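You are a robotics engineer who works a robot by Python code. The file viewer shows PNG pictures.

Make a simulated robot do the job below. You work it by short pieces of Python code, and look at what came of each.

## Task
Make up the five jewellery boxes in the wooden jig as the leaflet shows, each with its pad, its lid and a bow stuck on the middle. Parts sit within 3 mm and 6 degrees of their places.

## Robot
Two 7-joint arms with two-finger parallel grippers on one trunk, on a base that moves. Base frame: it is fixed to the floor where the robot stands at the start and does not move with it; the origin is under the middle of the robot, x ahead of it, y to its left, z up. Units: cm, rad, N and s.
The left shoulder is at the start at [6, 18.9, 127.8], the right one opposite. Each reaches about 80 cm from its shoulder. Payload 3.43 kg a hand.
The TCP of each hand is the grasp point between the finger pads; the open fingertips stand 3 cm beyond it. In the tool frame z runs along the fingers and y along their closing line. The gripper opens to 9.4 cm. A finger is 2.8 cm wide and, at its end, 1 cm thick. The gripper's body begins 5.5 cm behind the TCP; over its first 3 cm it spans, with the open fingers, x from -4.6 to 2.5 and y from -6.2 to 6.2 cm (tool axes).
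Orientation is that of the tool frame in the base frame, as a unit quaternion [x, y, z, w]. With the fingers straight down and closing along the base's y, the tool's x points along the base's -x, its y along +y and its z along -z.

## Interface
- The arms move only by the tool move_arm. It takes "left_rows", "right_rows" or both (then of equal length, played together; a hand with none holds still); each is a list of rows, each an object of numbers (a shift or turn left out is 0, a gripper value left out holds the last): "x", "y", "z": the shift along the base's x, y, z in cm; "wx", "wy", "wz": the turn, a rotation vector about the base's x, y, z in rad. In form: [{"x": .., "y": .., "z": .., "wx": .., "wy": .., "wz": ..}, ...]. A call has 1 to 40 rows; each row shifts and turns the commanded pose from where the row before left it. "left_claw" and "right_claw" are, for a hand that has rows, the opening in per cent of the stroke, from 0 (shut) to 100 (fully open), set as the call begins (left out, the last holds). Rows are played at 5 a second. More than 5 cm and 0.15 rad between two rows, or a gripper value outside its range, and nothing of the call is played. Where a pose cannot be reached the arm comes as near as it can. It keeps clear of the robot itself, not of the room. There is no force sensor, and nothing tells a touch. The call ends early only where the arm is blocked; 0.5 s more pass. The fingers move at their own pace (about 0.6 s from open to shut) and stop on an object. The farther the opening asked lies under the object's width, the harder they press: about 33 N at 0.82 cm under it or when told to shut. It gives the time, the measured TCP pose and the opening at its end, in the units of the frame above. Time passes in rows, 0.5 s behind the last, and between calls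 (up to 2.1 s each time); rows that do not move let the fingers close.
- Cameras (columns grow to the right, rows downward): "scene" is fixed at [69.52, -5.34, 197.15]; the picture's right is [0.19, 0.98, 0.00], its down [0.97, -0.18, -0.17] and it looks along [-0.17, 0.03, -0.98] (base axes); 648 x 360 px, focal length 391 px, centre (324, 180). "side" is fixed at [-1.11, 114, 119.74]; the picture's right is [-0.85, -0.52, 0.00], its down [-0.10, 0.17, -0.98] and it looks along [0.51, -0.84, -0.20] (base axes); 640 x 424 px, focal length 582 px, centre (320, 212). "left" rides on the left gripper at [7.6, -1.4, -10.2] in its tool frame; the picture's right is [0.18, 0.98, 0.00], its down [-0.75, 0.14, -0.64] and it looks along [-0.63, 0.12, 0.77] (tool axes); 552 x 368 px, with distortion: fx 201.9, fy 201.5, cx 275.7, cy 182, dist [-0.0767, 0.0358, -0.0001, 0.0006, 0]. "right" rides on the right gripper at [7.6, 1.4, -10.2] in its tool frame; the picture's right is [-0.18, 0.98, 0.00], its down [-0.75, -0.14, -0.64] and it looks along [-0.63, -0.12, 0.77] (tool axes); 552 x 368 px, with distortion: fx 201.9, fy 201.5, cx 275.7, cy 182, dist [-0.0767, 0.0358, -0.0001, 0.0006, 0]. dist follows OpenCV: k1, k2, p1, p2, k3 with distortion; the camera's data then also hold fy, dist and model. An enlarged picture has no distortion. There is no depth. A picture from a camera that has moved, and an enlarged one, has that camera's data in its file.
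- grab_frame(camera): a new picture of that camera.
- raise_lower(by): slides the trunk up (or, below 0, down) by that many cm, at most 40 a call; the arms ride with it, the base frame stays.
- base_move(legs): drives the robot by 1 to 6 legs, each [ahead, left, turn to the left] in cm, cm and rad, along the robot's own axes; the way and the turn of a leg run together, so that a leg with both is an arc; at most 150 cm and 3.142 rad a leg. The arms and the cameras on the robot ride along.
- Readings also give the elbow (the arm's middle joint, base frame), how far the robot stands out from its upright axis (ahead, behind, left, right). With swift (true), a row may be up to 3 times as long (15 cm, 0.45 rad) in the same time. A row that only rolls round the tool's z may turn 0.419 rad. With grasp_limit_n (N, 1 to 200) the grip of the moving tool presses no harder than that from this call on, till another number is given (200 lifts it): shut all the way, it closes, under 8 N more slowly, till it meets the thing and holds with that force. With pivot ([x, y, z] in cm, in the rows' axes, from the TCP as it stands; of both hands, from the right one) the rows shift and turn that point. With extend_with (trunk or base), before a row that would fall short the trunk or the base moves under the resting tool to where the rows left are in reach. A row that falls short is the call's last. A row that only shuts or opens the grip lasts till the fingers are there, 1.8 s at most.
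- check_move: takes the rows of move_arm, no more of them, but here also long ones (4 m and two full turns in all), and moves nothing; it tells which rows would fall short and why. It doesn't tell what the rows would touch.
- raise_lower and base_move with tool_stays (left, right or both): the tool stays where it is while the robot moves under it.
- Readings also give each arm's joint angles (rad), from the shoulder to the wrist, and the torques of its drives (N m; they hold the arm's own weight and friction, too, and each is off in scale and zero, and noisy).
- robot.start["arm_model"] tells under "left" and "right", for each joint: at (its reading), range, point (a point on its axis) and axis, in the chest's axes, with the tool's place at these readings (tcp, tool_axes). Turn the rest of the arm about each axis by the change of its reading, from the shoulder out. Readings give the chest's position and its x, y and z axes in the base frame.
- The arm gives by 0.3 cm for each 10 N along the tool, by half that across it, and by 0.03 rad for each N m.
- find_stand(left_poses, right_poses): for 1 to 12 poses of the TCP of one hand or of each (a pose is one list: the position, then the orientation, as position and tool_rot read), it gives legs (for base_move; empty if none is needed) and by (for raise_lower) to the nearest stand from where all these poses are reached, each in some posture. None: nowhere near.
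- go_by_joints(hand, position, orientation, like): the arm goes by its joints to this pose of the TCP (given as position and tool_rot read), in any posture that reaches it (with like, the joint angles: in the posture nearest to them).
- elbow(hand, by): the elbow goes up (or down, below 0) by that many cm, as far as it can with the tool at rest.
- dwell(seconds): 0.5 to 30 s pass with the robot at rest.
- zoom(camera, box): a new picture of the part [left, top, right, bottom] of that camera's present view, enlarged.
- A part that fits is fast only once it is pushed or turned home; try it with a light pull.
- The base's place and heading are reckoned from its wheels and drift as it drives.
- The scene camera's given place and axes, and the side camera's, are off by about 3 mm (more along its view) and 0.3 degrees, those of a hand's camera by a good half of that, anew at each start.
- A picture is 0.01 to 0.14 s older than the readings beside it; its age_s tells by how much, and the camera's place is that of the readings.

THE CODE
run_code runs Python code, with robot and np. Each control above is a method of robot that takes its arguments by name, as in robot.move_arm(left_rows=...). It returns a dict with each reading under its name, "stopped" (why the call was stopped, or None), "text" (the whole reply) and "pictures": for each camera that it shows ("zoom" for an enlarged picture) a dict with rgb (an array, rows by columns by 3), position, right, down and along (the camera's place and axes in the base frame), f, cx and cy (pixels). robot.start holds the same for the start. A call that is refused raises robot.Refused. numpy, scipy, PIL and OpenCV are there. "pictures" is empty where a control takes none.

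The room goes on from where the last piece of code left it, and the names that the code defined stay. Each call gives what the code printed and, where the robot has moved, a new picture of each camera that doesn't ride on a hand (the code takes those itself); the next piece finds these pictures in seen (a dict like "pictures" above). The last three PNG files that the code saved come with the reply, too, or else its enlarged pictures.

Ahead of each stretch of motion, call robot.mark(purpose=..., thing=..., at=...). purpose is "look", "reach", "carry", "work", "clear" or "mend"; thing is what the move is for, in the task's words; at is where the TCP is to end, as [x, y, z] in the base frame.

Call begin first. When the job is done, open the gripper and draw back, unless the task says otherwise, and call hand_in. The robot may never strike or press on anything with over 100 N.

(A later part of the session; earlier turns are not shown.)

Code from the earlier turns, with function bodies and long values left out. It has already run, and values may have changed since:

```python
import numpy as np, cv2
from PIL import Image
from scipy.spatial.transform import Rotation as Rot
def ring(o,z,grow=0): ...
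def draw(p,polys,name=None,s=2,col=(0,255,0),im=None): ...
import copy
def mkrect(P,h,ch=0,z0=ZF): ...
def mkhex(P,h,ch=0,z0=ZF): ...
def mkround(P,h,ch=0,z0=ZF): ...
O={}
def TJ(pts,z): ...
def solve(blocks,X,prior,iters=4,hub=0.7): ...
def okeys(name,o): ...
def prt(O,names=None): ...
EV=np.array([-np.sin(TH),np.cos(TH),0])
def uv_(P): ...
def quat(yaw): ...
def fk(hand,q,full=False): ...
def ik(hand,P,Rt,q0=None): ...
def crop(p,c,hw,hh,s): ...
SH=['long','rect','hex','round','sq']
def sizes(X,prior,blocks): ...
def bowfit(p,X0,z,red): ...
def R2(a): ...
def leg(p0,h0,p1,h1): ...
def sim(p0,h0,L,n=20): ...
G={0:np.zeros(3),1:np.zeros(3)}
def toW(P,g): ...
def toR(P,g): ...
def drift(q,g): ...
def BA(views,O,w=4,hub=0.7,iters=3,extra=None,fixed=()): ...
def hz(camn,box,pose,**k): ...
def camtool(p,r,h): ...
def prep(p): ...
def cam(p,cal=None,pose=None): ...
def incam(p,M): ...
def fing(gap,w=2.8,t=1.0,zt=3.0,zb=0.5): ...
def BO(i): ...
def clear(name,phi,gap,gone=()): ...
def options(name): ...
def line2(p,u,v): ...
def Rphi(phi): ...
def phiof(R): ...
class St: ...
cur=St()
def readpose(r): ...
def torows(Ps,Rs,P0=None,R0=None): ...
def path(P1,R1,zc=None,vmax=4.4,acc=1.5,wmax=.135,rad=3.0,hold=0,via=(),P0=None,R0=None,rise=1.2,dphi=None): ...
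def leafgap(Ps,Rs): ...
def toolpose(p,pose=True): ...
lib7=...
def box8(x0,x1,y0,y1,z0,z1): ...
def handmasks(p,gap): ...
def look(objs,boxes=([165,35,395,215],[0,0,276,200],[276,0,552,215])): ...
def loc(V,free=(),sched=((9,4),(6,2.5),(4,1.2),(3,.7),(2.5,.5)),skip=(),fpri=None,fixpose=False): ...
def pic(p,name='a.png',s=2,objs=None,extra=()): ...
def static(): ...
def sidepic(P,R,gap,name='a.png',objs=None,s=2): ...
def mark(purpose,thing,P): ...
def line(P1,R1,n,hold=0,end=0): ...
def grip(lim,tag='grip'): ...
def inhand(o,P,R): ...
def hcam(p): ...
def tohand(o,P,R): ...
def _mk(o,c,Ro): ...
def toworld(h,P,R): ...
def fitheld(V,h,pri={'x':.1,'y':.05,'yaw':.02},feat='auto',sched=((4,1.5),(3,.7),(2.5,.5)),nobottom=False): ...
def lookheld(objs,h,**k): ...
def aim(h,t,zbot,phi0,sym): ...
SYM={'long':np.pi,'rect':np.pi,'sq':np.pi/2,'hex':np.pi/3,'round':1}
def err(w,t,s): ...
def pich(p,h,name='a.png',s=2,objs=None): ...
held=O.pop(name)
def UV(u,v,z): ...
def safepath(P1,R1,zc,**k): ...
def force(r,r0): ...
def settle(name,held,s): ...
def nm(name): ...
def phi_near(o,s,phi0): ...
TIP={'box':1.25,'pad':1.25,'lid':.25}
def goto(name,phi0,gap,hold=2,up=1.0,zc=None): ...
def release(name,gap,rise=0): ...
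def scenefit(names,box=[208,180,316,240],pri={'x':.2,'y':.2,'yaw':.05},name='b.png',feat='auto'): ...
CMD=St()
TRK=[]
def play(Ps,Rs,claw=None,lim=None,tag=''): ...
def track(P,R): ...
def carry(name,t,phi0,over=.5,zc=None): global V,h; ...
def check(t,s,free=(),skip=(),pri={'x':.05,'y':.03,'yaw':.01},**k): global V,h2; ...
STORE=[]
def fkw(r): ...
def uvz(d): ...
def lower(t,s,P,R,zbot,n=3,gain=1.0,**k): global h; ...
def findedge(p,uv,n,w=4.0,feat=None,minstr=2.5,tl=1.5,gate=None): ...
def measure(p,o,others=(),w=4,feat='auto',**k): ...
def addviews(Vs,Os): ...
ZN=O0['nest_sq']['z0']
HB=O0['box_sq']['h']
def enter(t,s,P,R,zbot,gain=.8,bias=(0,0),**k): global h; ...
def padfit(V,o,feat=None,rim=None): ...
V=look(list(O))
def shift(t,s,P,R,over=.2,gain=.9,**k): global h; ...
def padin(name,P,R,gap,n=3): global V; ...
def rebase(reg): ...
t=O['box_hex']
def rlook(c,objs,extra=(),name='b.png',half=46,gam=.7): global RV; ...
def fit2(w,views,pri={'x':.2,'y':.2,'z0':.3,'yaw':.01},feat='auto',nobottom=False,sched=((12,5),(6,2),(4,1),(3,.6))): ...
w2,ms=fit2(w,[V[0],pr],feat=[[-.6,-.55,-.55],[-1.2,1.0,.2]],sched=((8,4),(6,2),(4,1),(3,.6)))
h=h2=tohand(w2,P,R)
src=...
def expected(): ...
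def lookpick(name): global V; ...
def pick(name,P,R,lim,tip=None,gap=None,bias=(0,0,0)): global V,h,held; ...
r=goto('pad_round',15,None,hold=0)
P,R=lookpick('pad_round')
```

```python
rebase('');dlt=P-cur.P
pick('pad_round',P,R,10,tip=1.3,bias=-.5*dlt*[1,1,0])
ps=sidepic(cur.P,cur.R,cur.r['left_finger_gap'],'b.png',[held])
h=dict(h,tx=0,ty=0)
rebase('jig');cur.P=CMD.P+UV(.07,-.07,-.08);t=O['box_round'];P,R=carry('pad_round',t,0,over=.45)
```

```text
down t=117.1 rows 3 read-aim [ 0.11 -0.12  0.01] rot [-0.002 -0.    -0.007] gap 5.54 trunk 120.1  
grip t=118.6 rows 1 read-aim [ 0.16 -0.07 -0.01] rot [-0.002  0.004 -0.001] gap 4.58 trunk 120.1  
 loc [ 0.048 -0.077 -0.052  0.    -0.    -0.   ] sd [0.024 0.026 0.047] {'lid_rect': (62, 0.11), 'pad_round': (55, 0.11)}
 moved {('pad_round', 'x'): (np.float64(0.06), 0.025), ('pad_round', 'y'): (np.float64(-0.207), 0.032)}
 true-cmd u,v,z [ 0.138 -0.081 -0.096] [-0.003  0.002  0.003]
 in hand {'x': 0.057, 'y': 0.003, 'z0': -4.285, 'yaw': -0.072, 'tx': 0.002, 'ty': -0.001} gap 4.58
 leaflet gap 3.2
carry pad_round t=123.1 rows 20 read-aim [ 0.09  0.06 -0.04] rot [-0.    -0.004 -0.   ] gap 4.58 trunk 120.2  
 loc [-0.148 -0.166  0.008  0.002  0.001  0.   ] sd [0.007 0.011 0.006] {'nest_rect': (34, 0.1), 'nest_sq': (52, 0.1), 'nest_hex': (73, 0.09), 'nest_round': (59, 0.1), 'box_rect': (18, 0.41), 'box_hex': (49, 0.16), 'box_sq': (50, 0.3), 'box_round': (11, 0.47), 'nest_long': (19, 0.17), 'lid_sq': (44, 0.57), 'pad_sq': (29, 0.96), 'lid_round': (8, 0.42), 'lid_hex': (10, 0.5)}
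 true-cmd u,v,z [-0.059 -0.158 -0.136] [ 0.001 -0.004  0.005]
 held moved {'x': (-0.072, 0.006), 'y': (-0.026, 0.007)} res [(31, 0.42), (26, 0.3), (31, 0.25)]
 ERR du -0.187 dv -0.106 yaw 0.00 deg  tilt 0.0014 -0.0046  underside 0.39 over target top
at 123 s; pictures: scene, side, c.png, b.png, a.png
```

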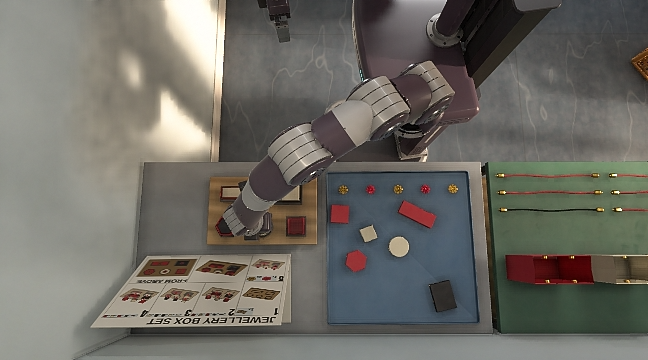

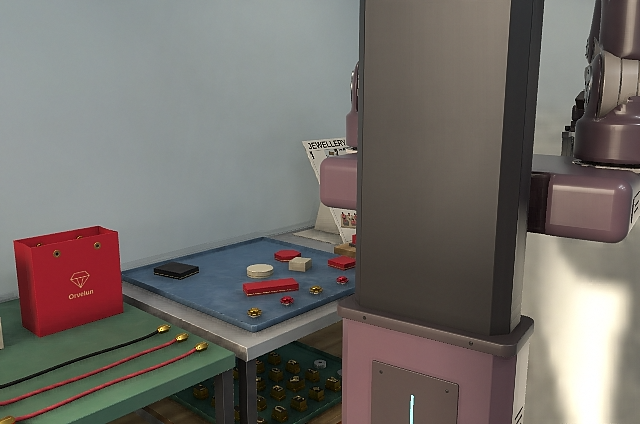

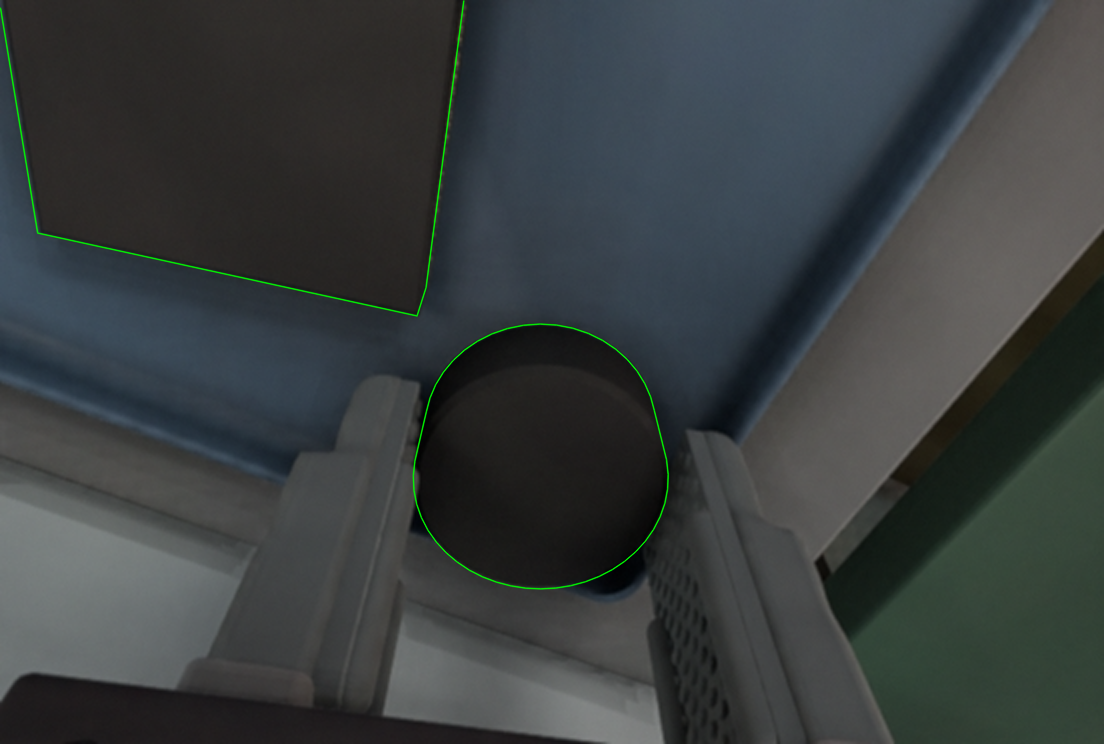

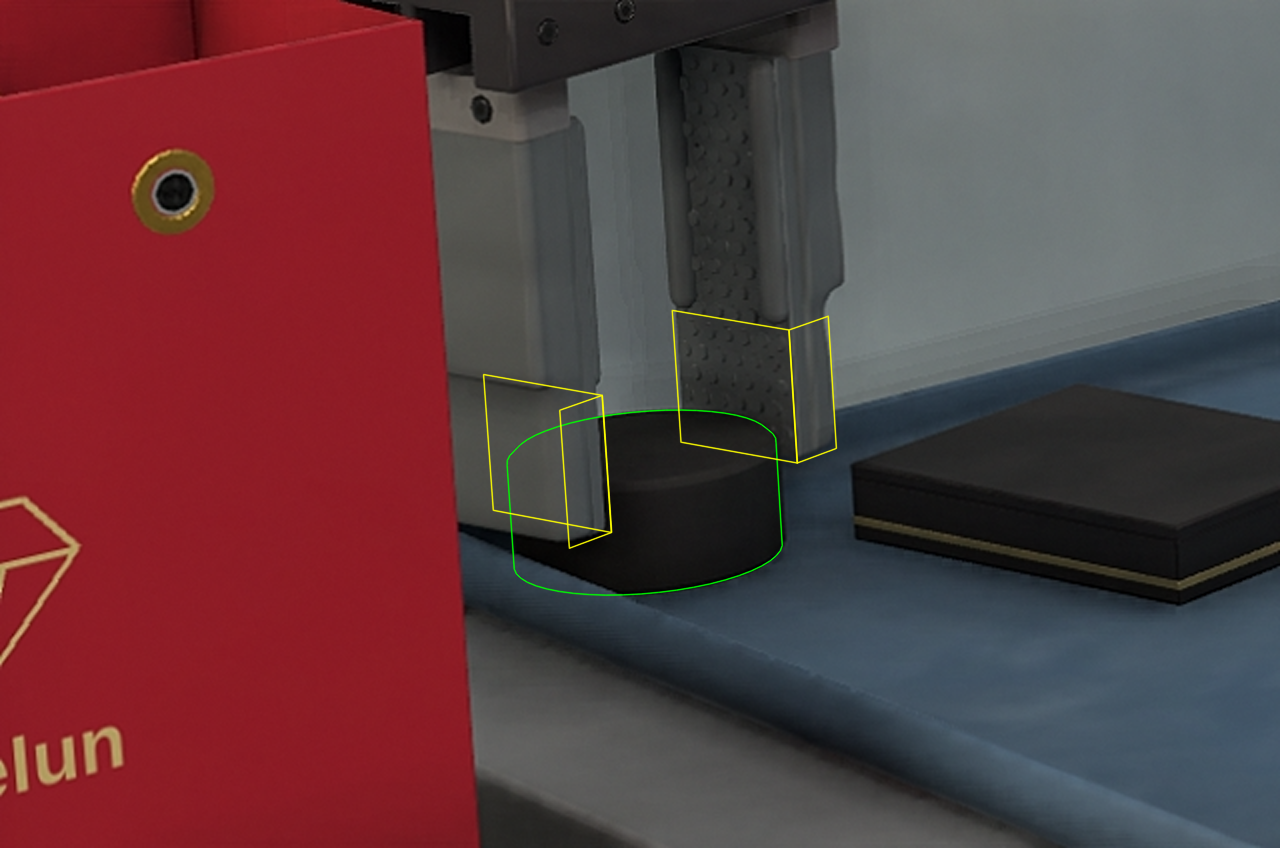

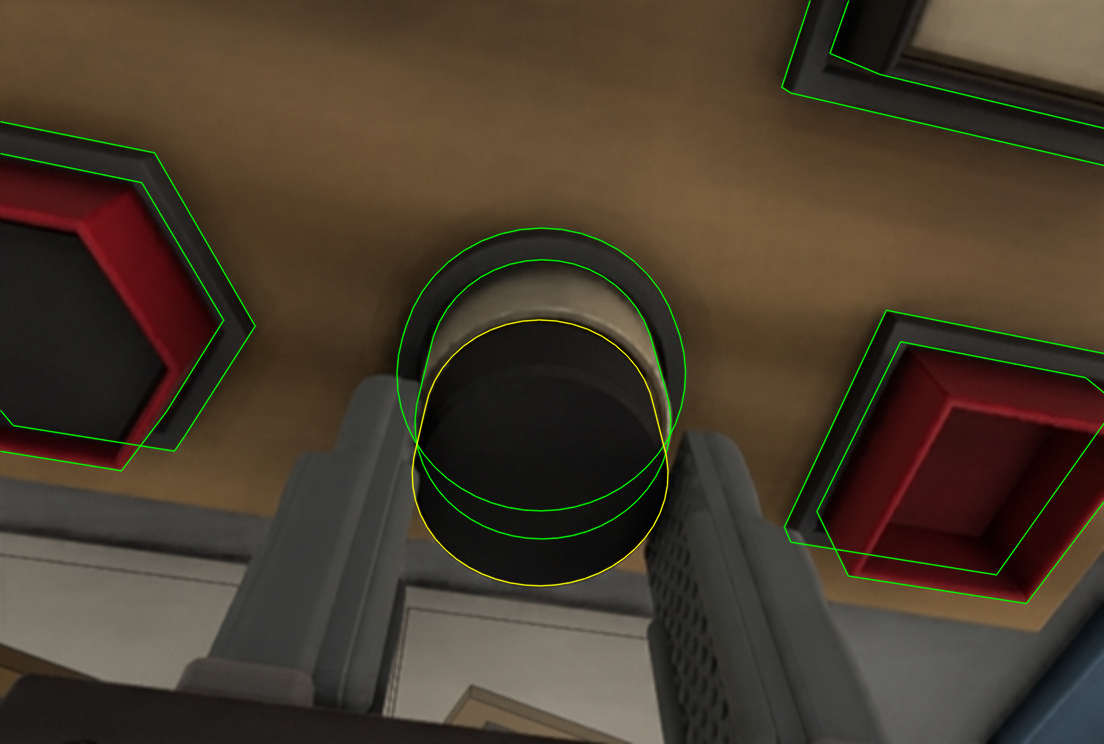

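```python
h2=dict(h2,x=h2['x']+.02);rfree=cur.r
P,R,F=enter(t,'round',P,R,ZN+HB-.33,gain=.85,pri={'x':.02,'y':.02},nobottom=True)
```

```text
enter t=124.7 rows 3 read-aim [ 0.23  0.3  -0.06] rot [-0.004  0.001 -0.002] gap 4.58 trunk 120.2  
 dtau [-0.04 -0.34  0.08  0.34  0.06 -0.01 -0.09] push u,v,z [-0.7  0.8  1.3]
 loc [-0.134 -0.09  -0.064  0.001  0.     0.   ] sd [0.007 0.01  0.005] {'nest_rect': (33, 0.11), 'nest_sq': (51, 0.12), 'nest_hex': (74, 0.09), 'nest_round': (59, 0.11), 'box_rect': (20, 0.36), 'box_hex': (52, 0.16), 'box_sq': (50, 0.22), 'box_round': (7, 0.91), 'nest_long': (15, 0.14), 'lid_sq': (39, 0.48), 'pad_sq': (24, 1.15), 'lid_round': (4, 0.41), 'lid_hex': (8, 0.52)}
 true-cmd u,v,z [ 0.009  0.014 -0.143] [-0.002 -0.002  0.005]
 held moved {'x': (-0.005, 0.005), 'y': (0.005, 0.007)} res [(17, 0.06), (14, 0.03), (16, 0.09)]
 ERR du 0.035 dv 0.151 yaw 0.00 deg  tilt -0.0013 -0.0027  underside -0.34 over target top
at 125 s; pictures: scene, side, a.png
```

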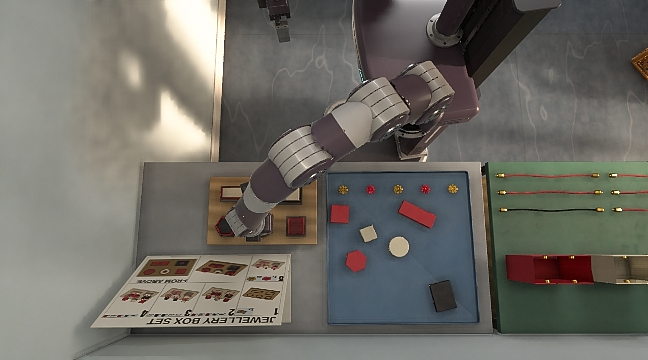

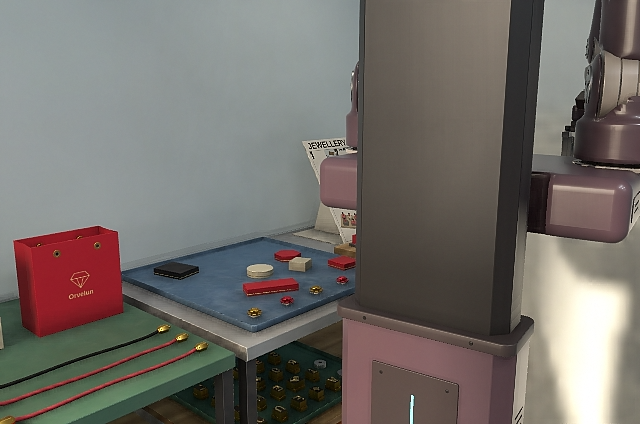

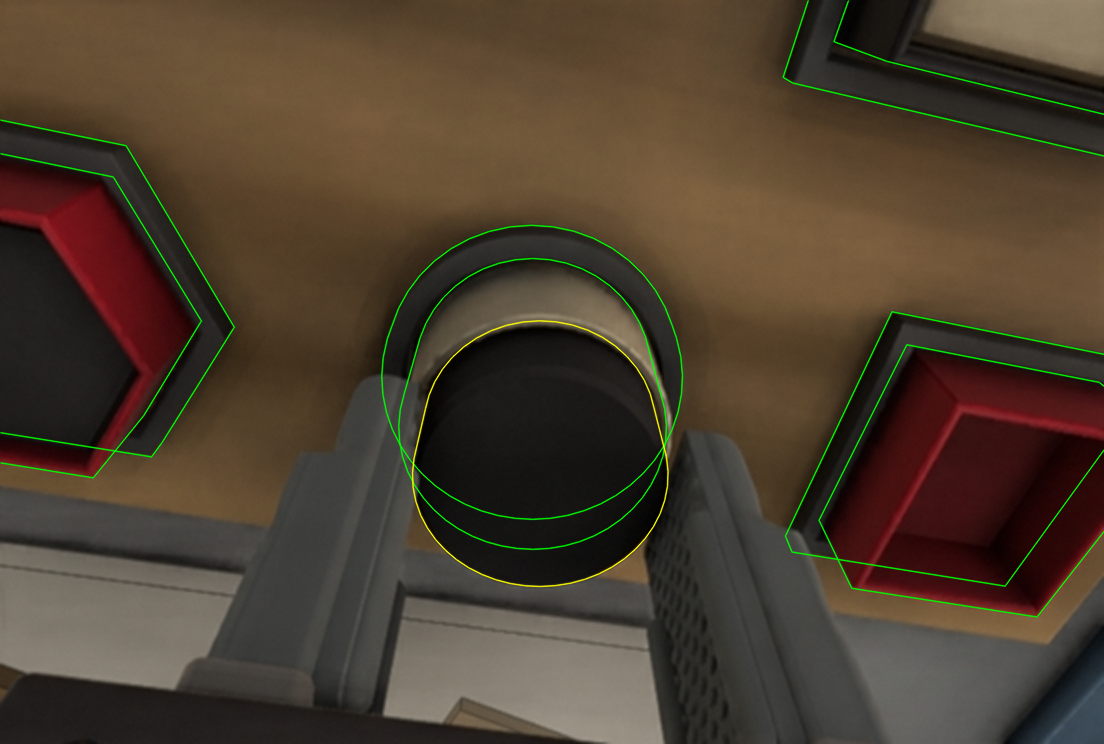

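```python
cur.P,cur.R=P,R;r0=cur.r
P1=np.array([P[0],P[1],ZN+HB+.12+3])-.04*EV;r=play(*line(P1,R,2),tag='deeper');F=force(r,r0)
def letgo(name,gap):
    global V
    s=name.split('_')[1];mark('clear',nm(name),cur.P)
    r=play([cur.P],[cur.R],claw=gap,tag='open')
    V=look(list(O));P,R=loc(V,free=['box_'+s],fpri={'x':.1,'y':.1,'yaw':.01});track(P,R)
    b=O['box_'+s];pd=dict(held,x=b['x'],y=b['y'],yaw=b['yaw'],z0=ZN+.25)
    q=cam(V[0]);rgb=q['rgb'];g=(255*(rgb/255.)**.7).astype(np.uint8);q=dict(q,rgb=g)
    im=draw(q,[ring(b,ZN+HB),ring(b,ZN+HB,-.24)],None,2);draw(q,[ring(pd,pd['z0']+pd['h'],-.12)],None,2,(255,255,0),im)
    raw=cv2.resize(g,None,fx=2,fy=2,interpolation=cv2.INTER_CUBIC)
    Image.fromarray(np.hstack([im[:,280:840],raw[:,280:840]])).save('a.png');return P,R
if F[2]>-4.5: P,R=letgo('pad_round',5.4)
# stopping error against the last direction of travel
Q=Rot.from_euler('z',-1.5955+G[1][2]);SHO=toW([24,27.6,0],G[1])+Q.apply([5.8,18.8,0])
def polar(P): d=P-SHO;return np.array([np.hypot(d[0],d[1]),np.arctan2(d[1],d[0]),P[2]])
for tag,i,Pc,Rc,Pt,Rt,r in TRK:
    pts=[p for k in CMD.all[:i+1] for p,_ in k[1]];pol=np.array([polar(p) for p in pts]);last=[]
    for c,sc in ((0,1),(1,pol[-1,0])):
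        d=(pol[-1,c]-pol[:,c])*sc;j=np.nonzero(np.abs(d)>.01)[0];last.append(d[j[-1]] if len(j) else 0)
    e=polar(Pt)-polar(Pc);print('%-16s r %.0f last rad %5.2f tan %5.2f | err rad %5.2f tan %5.2f z %5.2f'%(tag,pol[-1,0],*last,e[0],e[1]*pol[-1,0],e[2]))
```

```text
deeper t=125.4 rows 2 read-aim [0.22 0.12 0.04] rot [-0.001 -0.001 -0.003] gap 4.58 trunk 120.2  
 dtau [-0.35 -0.11 -0.06  0.27 -0.02 -0.06  0.08] push u,v,z [-0.9  0.   0.6]
open t=126.0 rows 1 read-aim [0.21 0.14 0.03] rot [-0.001  0.001 -0.003] gap 5.38 trunk 120.2  
 loc [-0.101 -0.119  0.102  0.001 -0.    -0.001] sd [0.008 0.01  0.005] {'nest_rect': (32, 0.12), 'nest_sq': (47, 0.14), 'nest_hex': (75, 0.1), 'nest_round': (56, 0.11), 'box_rect': (18, 0.29), 'box_hex': (53, 0.17), 'box_sq': (45, 0.16), 'box_round': (72, 0.17), 'nest_long': (15, 0.1), 'lid_sq': (35, 0.54), 'pad_sq': (24, 0.98), 'lid_hex': (7, 0.78)}
 moved {('box_round', 'x'): (np.float64(0.029), 0.007), ('box_round', 'y'): (np.float64(0.027), 0.006)}
 true-cmd u,v,z [-0.016 -0.013 -0.117] [-0.     0.     0.005]
grip             r 22 last rad  0.01 tan -0.07 | err rad  0.02 tan -0.10 z -0.03
carry box_rect   r 35 last rad  0.83 tan -0.67 | err rad  0.11 tan -0.00 z -0.11
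lower            r 35 last rad -0.02 tan -0.02 | err rad  0.06 tan  0.00 z -0.07
hover box_hex    r 36 last rad  0.01 tan  0.01 | err rad -0.07 tan  0.05 z -0.07
grip             r 37 last rad  0.04 tan -0.06 | err rad  0.06 tan -0.06 z -0.01
carry box_hex    r 55 last rad  0.72 tan -0.54 | err rad  0.07 tan  0.03 z -0.02
lower            r 55 last rad  0.73 tan -0.02 | err rad  0.05 tan  0.02 z  0.12
hover box_sq     r 42 last rad  0.02 tan  0.02 | err rad  0.08 tan  0.02 z -0.05
grip             r 42 last rad -0.05 tan -0.04 | err rad  0.09 tan  0.01 z -0.20
carry box_sq     r 38 last rad  0.60 tan -0.89 | err rad  0.14 tan -0.10 z -0.01
lower            r 38 last rad -0.05 tan  0.01 | err rad  0.10 tan -0.02 z  0.10
hover box_round  r 36 last rad  0.01 tan  0.02 | err rad  0.07 tan -0.10 z -0.14
grip             r 36 last rad -0.02 tan  0.02 | err rad  0.15 tan  0.06 z -0.09
carry box_round  r 46 last rad  0.78 tan -0.63 | err rad  0.00 tan -0.06 z  0.03
lower            r 46 last rad  0.03 tan  0.02 | err rad  0.04 tan -0.02 z  0.13
hover pad_long   r 49 last rad  0.74 tan  0.65 | err rad  0.09 tan -0.22 z -0.19
grip             r 49 last rad -0.03 tan  0.02 | err rad  0.06 tan -0.17 z -0.12
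carry pad_long   r 48 last rad  1.04 tan -0.82 | err rad  0.04 tan  0.10 z -0.13
enter            r 48 last rad  0.05 tan -0.06 | err rad  0.05 tan  0.04 z -0.05
open             r 48 last rad  0.05 tan -0.06 | err rad  0.08 tan  0.04 z -0.05
hover pad_rect   r 27 last rad  0.20 tan  0.20 | err rad  0.05 tan -0.13 z -0.21
grip             r 27 last rad -0.03 tan  0.05 | err rad  0.07 tan -0.20 z -0.11
carry pad_rect   r 35 last rad  0.01 tan -0.86 | err rad  0.11 tan  0.21 z -0.18
shift            r 35 last rad -0.01 tan -0.09 | err rad  0.13 tan  0.16 z -0.16
open             r 35 last rad -0.01 tan -0.09 | err rad  0.05 tan  0.12 z -0.11
hover pad_hex    r 50 last rad  0.30 tan  0.26 | err rad  0.09 tan -0.08 z -0.14
grip             r 50 last rad  0.05 tan  0.02 | err rad  0.13 tan -0.01 z -0.25
carry pad_hex    r 55 last rad  0.01 tan -0.72 | err rad  0.12 tan -0.02 z -0.10
enter            r 55 last rad -0.02 tan  0.11 | err rad  0.09 tan  0.08 z -0.06
open             r 55 last rad -0.02 tan  0.11 | err rad  0.08 tan  0.00 z -0.07
hover pad_round  r 54 last rad  0.31 tan  0.27 | err rad  0.13 tan  0.08 z -0.09
grip             r 54 last rad -0.06 tan -0.08 | err rad  0.10 tan -0.13 z -0.10
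carry pad_round  r 46 last rad  0.96 tan -1.04 | err rad  0.10 tan -0.14 z -0.14
enter            r 46 last rad  0.01 tan  0.17 | err rad -0.01 tan  0.02 z -0.14
open             r 46 last rad  0.03 tan -0.02 | err rad  0.00 tan -0.02 z -0.12
at 126 s; pictures: scene, side, a.png
```

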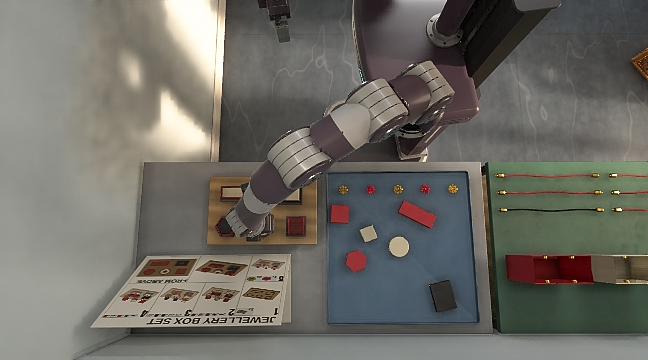

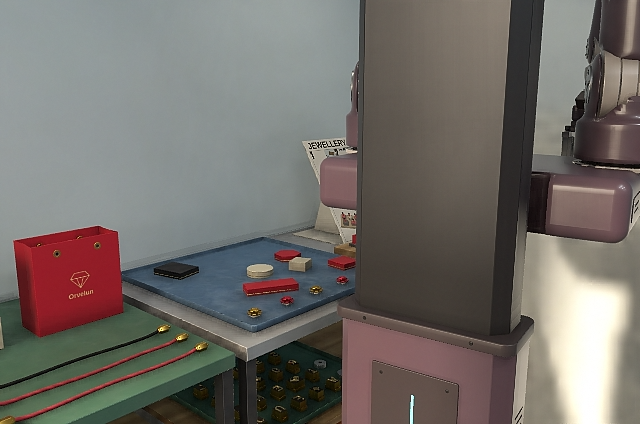

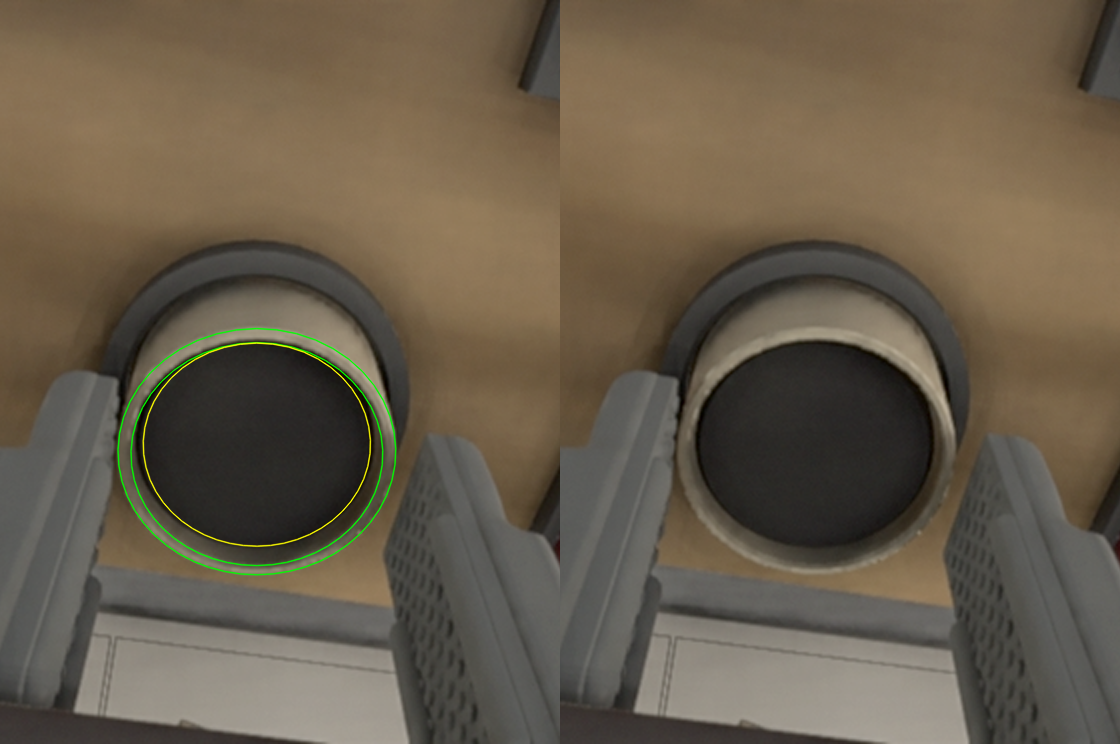

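```python
def moff(P):
    d=np.array(P)-SHO;d[2]=0;return .078*d/np.linalg.norm(d)+[0,0,-.11]
def rebase(target=None,meas=None,rho=.45):
    tg=CMD.P if target is None or isinstance(target,str) else np.array([target['x'],target['y'],0])
    w=np.mean([(k[5]*k[3].inv()).as_rotvec() for k in TRK[-10:]],0);m=moff(tg)
    cur.P=CMD.P+m+(rho*(meas-CMD.P-m) if meas is not None else 0);cur.R=Rot.from_rotvec(w)*CMD.R
def expected(): return CMD.P+moff(CMD.P)
def pick(name,P,R,lim,tip=None,gap=None):
    global V,h,held
    o=O[name];t,s=name.split('_');rebase(meas=P);STORE.append((V,copy.deepcopy(O),name))
    ph=phi_near(o,s,phiof(cur.R))
    P1=np.array([o['x'],o['y'],o['z0']+(tip or TIP[t])+3])
    play(*line(P1,Rphi(ph),3 if gap is None else 4),claw=gap,tag='down');r=grip(lim)
    V=look(list(O));P,R=loc(V,free=[name],expect=expected());track(P,R);pic(V[0],'c.png')
    h=tohand(o,P,R);print(' in hand',{k:round(float(h[k]),3) for k in ('x','y','z0','yaw','tx','ty')},'gap',r['left_finger_gap'])
    cur.P,cur.R=P,R;held=O.pop(name);return h
def enter(t,s,P,R,zbot,bias=(0,0),fr=(.1,.45,1),**k):
    global h
    h=h2;w=toworld(h,P,R);r0=cur.r
    a=0 if s=='round' else (w['yaw']-t['yaw']+SYM[s]/2)%SYM[s]-SYM[s]/2
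    P1=P+[t['x']-w['x'],t['y']-w['y'],zbot-w['z0']]+UV(*bias,0)
    rebase(meas=P);cur.P[2]=P[2];cur.R=R;d=P1-cur.P;R1=Rot.from_euler('z',-a*.6)*R
    r=play([cur.P+d*[1,1,f] for f in fr],[R1]*len(fr),tag='enter');F=force(r,r0)
    P,R=check(t,s,**k);return P,R,F
rebase(O['pad_sq']);r=goto('pad_sq',21,None,hold=0);P,R=lookpick('pad_sq');track(P,R)
ps=scenefit(['box_'+s for s in SH])
assert np.abs(P-cur.P).max()<.4
pick('pad_sq',P,R,10,tip=1.3)
t=O['box_sq'];rebase(t);P,R=carry('pad_sq',t,0,over=.45)
```

```text
leaflet gap 3.8
hover pad_sq t=128.9 rows 12 read-aim [0.12 0.02 0.02] rot [ 0.002  0.004 -0.005] gap 5.38 trunk 120.5  
 loc [-0.022 -0.115 -0.154  0.    -0.001  0.   ] sd [0.014 0.016 0.009] {'lid_sq': (38, 0.25), 'lid_long': (67, 0.24), 'pad_sq': (139, 0.17), 'lid_round': (16, 0.31), 'lid_hex': (22, 0.4)}
 moved {('pad_sq', 'x'): (np.float64(-0.005), 0.007), ('pad_sq', 'y'): (np.float64(0.001), 0.007), ('pad_sq', 'yaw'): (np.float64(0.006), 0.003)}
 at-aim [-0.071  0.012  0.152] [ 0.001  0.004 -0.003]
 true-cmd u,v,z [ 0.003 -0.022  0.042] [-0.     0.004  0.001]
  box_long off nest u,v [-0.096 -0.027] yaw -0.08 res 0.05 n 26
  box_rect off nest u,v [-0.038  0.06 ] yaw -0.10 res 0.06 n 28
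  box_hex off nest u,v [-0.026  0.018] yaw -0.46 res 0.06 n 26
  box_round off nest u,v [0.016 0.038] yaw 0.00 res 0.06 n 26
  box_sq off nest u,v [-0.008  0.038] yaw 0.01 res 0.02 n 28
down t=129.9 rows 3 read-aim [ 0.13 -0.07  0.05] rot [ 0.002 -0.004 -0.001] gap 5.38 trunk 120.5  
grip t=131.2 rows 1 read-aim [ 0.08 -0.09  0.05] rot [ 0.004  0.    -0.001] gap 4.00 trunk 120.5  
 loc [ 0.06  -0.135 -0.169 -0.    -0.002 -0.001] sd [0.012 0.015 0.008] {'lid_sq': (39, 0.32), 'pad_sq': (82, 0.08), 'lid_hex': (32, 0.69), 'lid_long': (53, 0.24)}
 moved {('pad_sq', 'x'): (np.float64(-0.014), 0.007), ('pad_sq', 'y'): (np.float64(-0.124), 0.015), ('pad_sq', 'yaw'): (np.float64(0.003), 0.004)}
 true-cmd u,v,z [ 0.011 -0.151  0.047] [0.003 0.001 0.003]
 in hand {'x': 0.039, 'y': -0.02, 'z0': -4.388, 'yaw': -1.567, 'tx': -0.003, 'ty': 0.0} gap 4.0
 leaflet gap 5.0
carry pad_sq t=133.6 rows 10 read-aim [-0.03  0.11 -0.04] rot [ 0.002 -0.002 -0.004] gap 3.95 trunk 120.5  
 loc [-0.129 -0.096  0.009 -0.001 -0.     0.002] sd [0.008 0.013 0.005] {'lid_sq': (82, 0.52), 'lid_hex': (28, 0.3), 'nest_rect': (37, 0.16), 'nest_sq': (62, 0.12), 'nest_round': (51, 0.14), 'box_sq': (20, 0.57), 'box_round': (50, 0.34), 'nest_hex': (38, 0.1), 'box_hex': (21, 0.06), 'lid_round': (39, 0.41), 'box_rect': (5, 1.72)}
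 true-cmd u,v,z [-0.124 -0.019 -0.037] [ 0.002 -0.004  0.003]
 held moved {'x': (-0.024, 0.004), 'y': (-0.004, 0.011), 'yaw': (-0.002, 0.003)} res [(18, 0.08), (11, 0.05), (16, 0.03)]
 ERR du -0.186 dv 0.043 yaw -0.12 deg  tilt -0.0018 -0.0033  underside 0.52 over target top
at 134 s; pictures: scene, side, b.png, c.png, a.png
```

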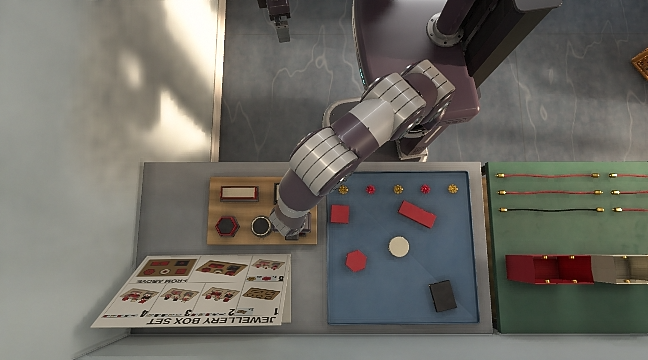

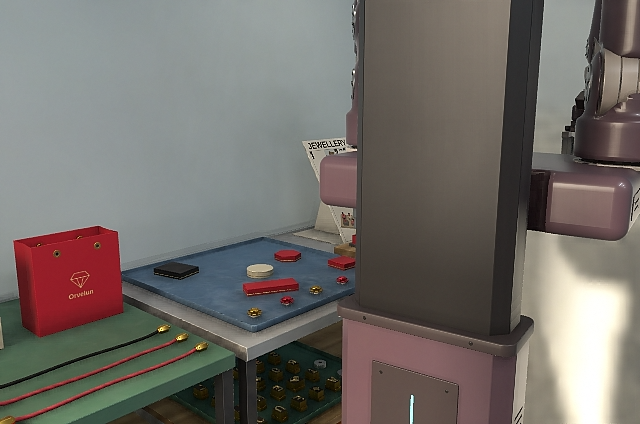

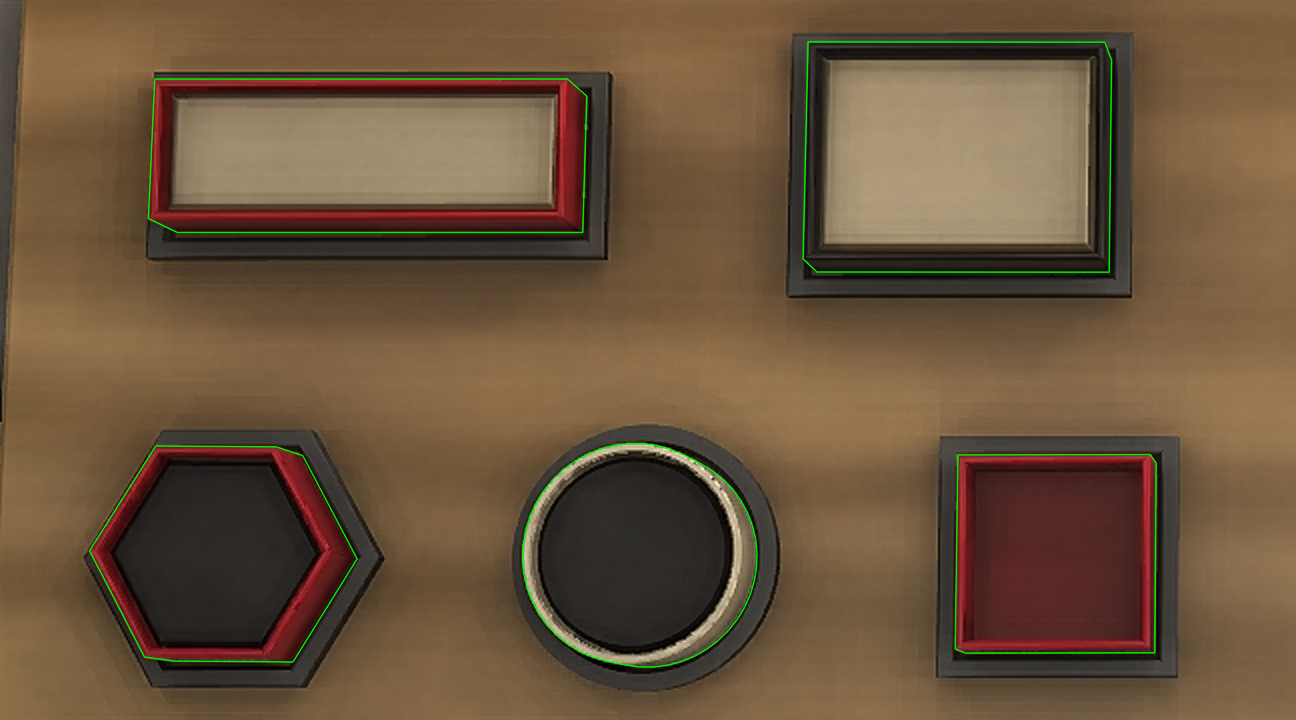

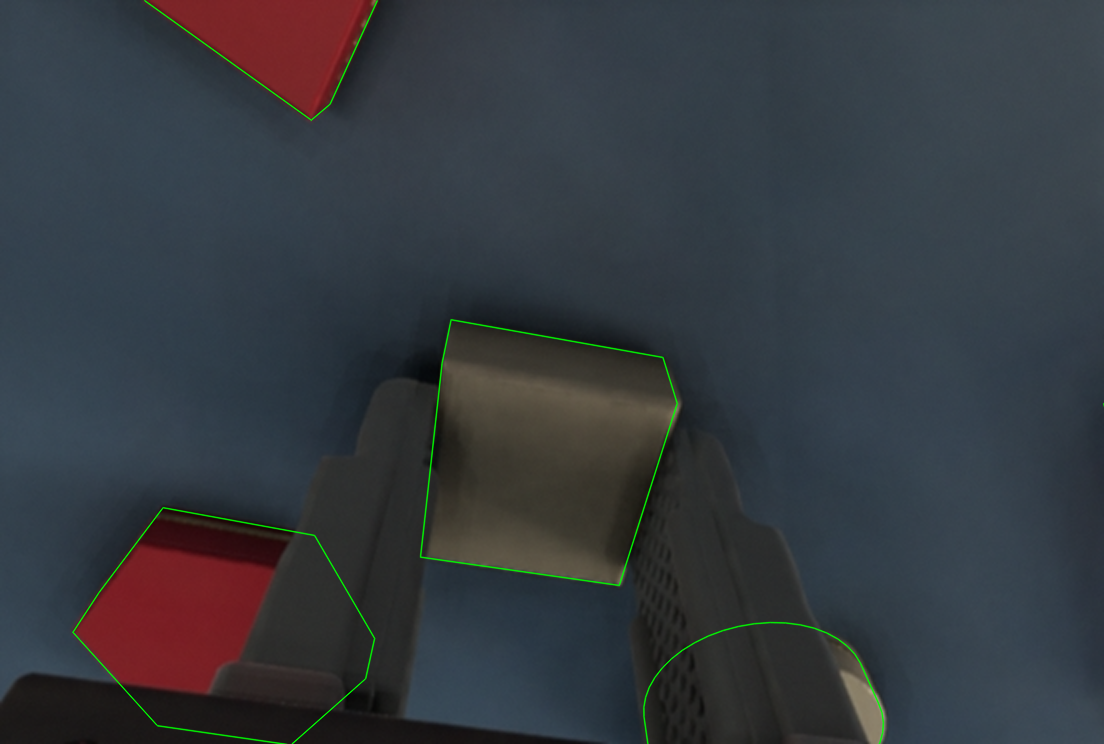

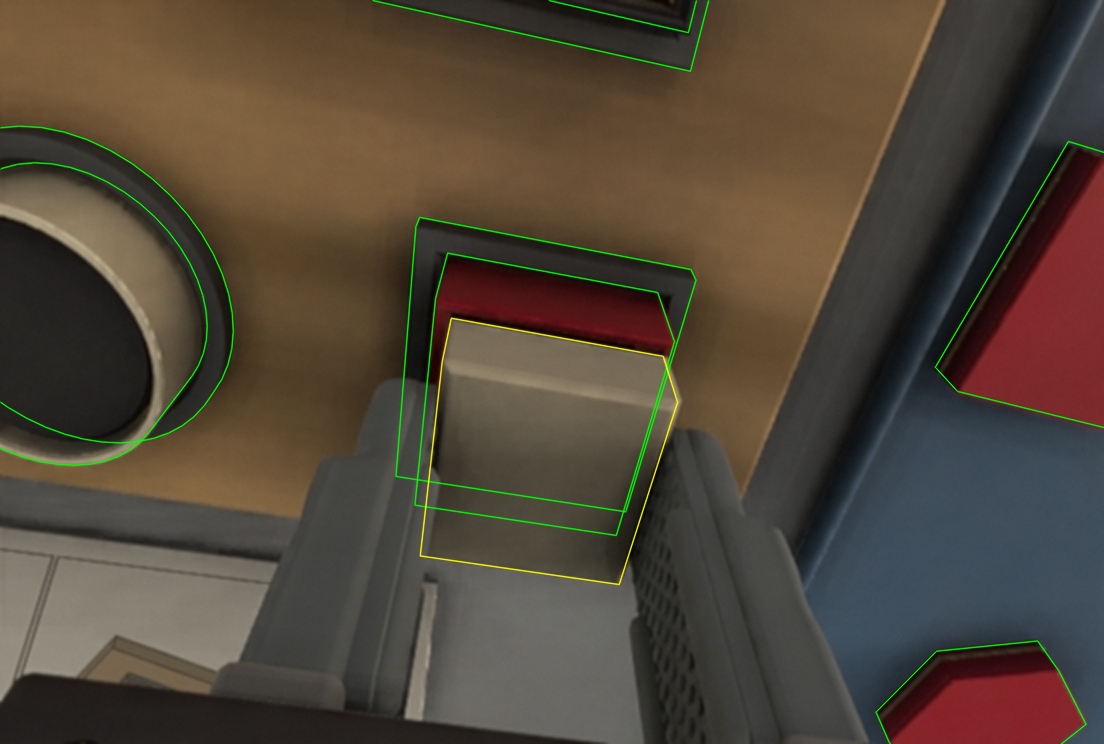

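```python
rfree=cur.r
P,R,F=enter(t,'sq',P,R,ZN+HB-.33,bias=(.04,-.03),pri={'x':.02,'y':.02,'yaw':.005},nobottom=True)
w=toworld(h2,P,R)
if F[2]>-3 and w['z0']<ZN+HB-.2:
    cur.P,cur.R=P,R;r0=cur.r
    r=play(*line(np.array([P[0],P[1],ZN+HB+.12+3]),R,2),tag='deeper');F=force(r,r0)
    if F[2]>-4.5: P,R=letgo('pad_sq',5.1)
```

```text
enter t=134.6 rows 3 read-aim [ 0.25  0.07 -0.18] rot [-0.001  0.002 -0.005] gap 3.95 trunk 120.5  
 dtau [-0.23  0.01  0.06 -0.12  0.04 -0.04 -0.09] push u,v,z [-0.3 -0.6 -0.3]
 loc [-0.113 -0.097 -0.148  0.    -0.     0.001] sd [0.007 0.012 0.004] {'lid_sq': (80, 0.43), 'lid_hex': (24, 0.19), 'nest_rect': (34, 0.11), 'nest_sq': (59, 0.1), 'nest_round': (52, 0.12), 'box_sq': (22, 0.62), 'box_round': (50, 0.35), 'nest_hex': (35, 0.1), 'box_hex': (19, 0.1), 'lid_round': (36, 0.37), 'box_rect': (4, 1.8)}
 true-cmd u,v,z [-0.019 -0.042 -0.07 ] [-0.001 -0.005  0.001]
 held moved {'x': (-0.018, 0.019), 'y': (0.005, 0.012), 'yaw': (0.001, 0.005)} res [(4, 1.02), (3, 1.31)]
 ERR du 0.038 dv -0.033 yaw -0.11 deg  tilt -0.0041 -0.0052  underside -0.36 over target top
deeper t=135.4 rows 2 read-aim [ 0.16  0.03 -0.05] rot [ 0.001  0.004 -0.002] gap 3.95 trunk 120.5  
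 dtau [ 0.1  -0.04  0.27 -0.18 -0.01 -0.03  0.02] push u,v,z [ 0.3  0.  -0.4]
open t=135.9 rows 1 read-aim [ 0.22 -0.1  -0.03] rot [ 0.001  0.004 -0.002] gap 5.09 trunk 120.5  
 loc [-0.18  -0.106 -0.108 -0.001  0.001  0.   ] sd [0.007 0.012 0.004] {'lid_sq': (75, 0.4), 'lid_hex': (20, 0.24), 'nest_rect': (32, 0.11), 'nest_sq': (58, 0.08), 'nest_round': (50, 0.12), 'box_sq': (122, 0.21), 'box_round': (51, 0.33), 'nest_hex': (31, 0.07), 'box_hex': (15, 0.13), 'lid_round': (30, 0.42), 'box_rect': (3, 1.6)}
 moved {('box_sq', 'x'): (np.float64(0.02), 0.008), ('box_sq', 'y'): (np.float64(-0.051), 0.006), ('box_sq', 'yaw'): (np.float64(-0.007), 0.003)}
 true-cmd u,v,z [ 0.056 -0.064 -0.096] [ 0.001 -0.004  0.001]
at 136 s; pictures: scene, side, a.png
```

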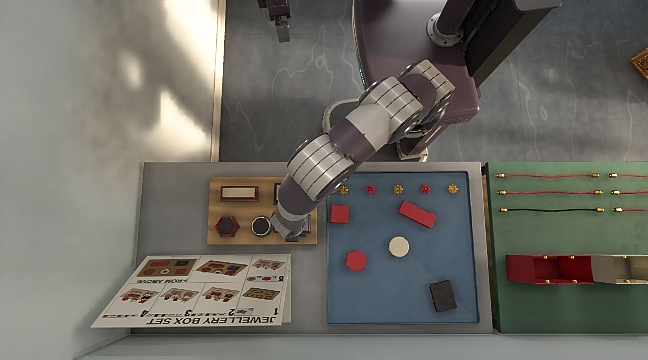

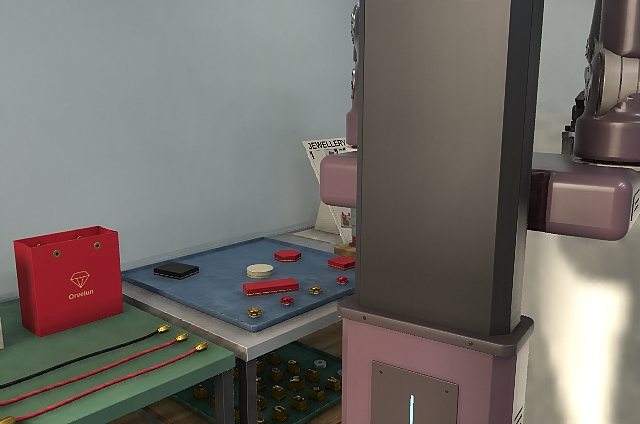

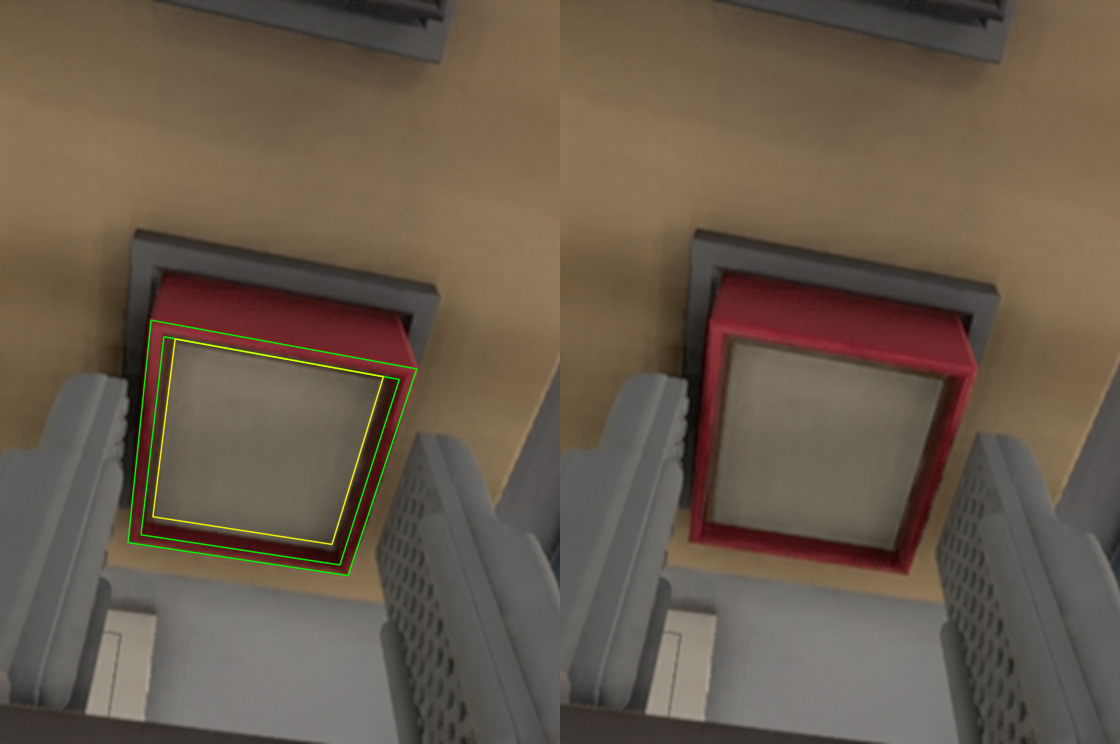

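```python
rebase(O['lid_long']);r=goto('lid_long',-116,None,hold=0,up=1.3);P,R=lookpick('lid_long');track(P,R)
ps=scenefit(['box_'+s for s in SH])
assert np.abs(P-cur.P).max()<.4
pick('lid_long',P,R,20,tip=.2)
ps=sidepic(cur.P,cur.R,cur.r['left_finger_gap'],'b.png',[held])
t=O['box_long'];rebase(t);P,R=carry('lid_long',t,-90,over=.45)
```

```text
leaflet gap 4.3
hover lid_long t=141.0 rows 20 read-aim [0.1  0.04 0.09] rot [ 0.002  0.001 -0.001] gap 5.09 trunk 120.7  
 loc [ 0.077 -0.074 -0.121  0.     0.    -0.   ] sd [0.021 0.02  0.016] {'lid_long': (140, 0.14), 'lid_round': (88, 0.32)}
 moved {('lid_long', 'x'): (np.float64(0.043), 0.011), ('lid_long', 'y'): (np.float64(-0.047), 0.014), ('lid_long', 'yaw'): (np.float64(-0.002), 0.002)}
 at-aim [ 0.067 -0.008  0.091] [0.    0.002 0.001]
 true-cmd u,v,z [ 0.141  0.028 -0.019] [-0.001  0.003  0.003]
  box_long off nest u,v [-0.095 -0.029] yaw -0.06 res 0.04 n 26
  box_rect off nest u,v [-0.038  0.061] yaw -0.10 res 0.06 n 28
  box_hex off nest u,v [-0.026  0.018] yaw -0.45 res 0.07 n 26
  box_round off nest u,v [0.017 0.037] yaw 0.00 res 0.07 n 26
  box_sq off nest u,v [-0.005 -0.018] yaw -0.32 res 0.04 n 28
down t=142.0 rows 3 read-aim [ 0.06 -0.01 -0.07] rot [0.002 0.001 0.001] gap 5.09 trunk 120.7  
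grip t=143.0 rows 1 read-aim [ 0.02 -0.17 -0.13] rot [ 0.     0.004 -0.001] gap 3.89 trunk 120.7  
 loc [ 0.038 -0.013  0.075  0.    -0.    -0.   ] sd [0.02  0.018 0.021] {'lid_long': (65, 0.05), 'lid_round': (82, 0.27)}
 moved {('lid_long', 'x'): (np.float64(0.038), 0.011), ('lid_long', 'y'): (np.float64(-0.104), 0.017), ('lid_long', 'yaw'): (np.float64(0.001), 0.002)}
 true-cmd u,v,z [ 0.168 -0.1   -0.167] [0.001 0.004 0.006]
 in hand {'x': -0.03, 'y': -0.011, 'z0': -3.102, 'yaw': 1.569, 'tx': 0.004, 'ty': 0.002} gap 3.89
 leaflet gap 11.4
carry lid_long t=147.4 rows 17 read-aim [ 0.24  0.17 -0.11] rot [0. 0. 0.] gap 3.89 trunk 120.7  
 loc [ 0.029 -0.036  0.003  0.001 -0.001  0.001] sd [0.016 0.014 0.01 ] {'nest_long': (53, 0.09), 'nest_hex': (39, 0.15), 'nest_round': (47, 0.14), 'box_hex': (29, 0.23), 'box_round': (47, 0.2)}
 true-cmd u,v,z [ 0.217  0.09  -0.176] [-0.     0.     0.005]
 held moved {'x': (-0.06, 0.004), 'y': (-0.011, 0.006), 'yaw': (-0.004, 0.002)} res [(26, 0.19), (10, 0.23), (27, 0.26)]
 ERR du 0.179 dv 0.220 yaw -0.11 deg  tilt 0.0004 -0.0035  underside 0.38 over target top
at 147 s; pictures: scene, side, c.png, b.png, a.png
```

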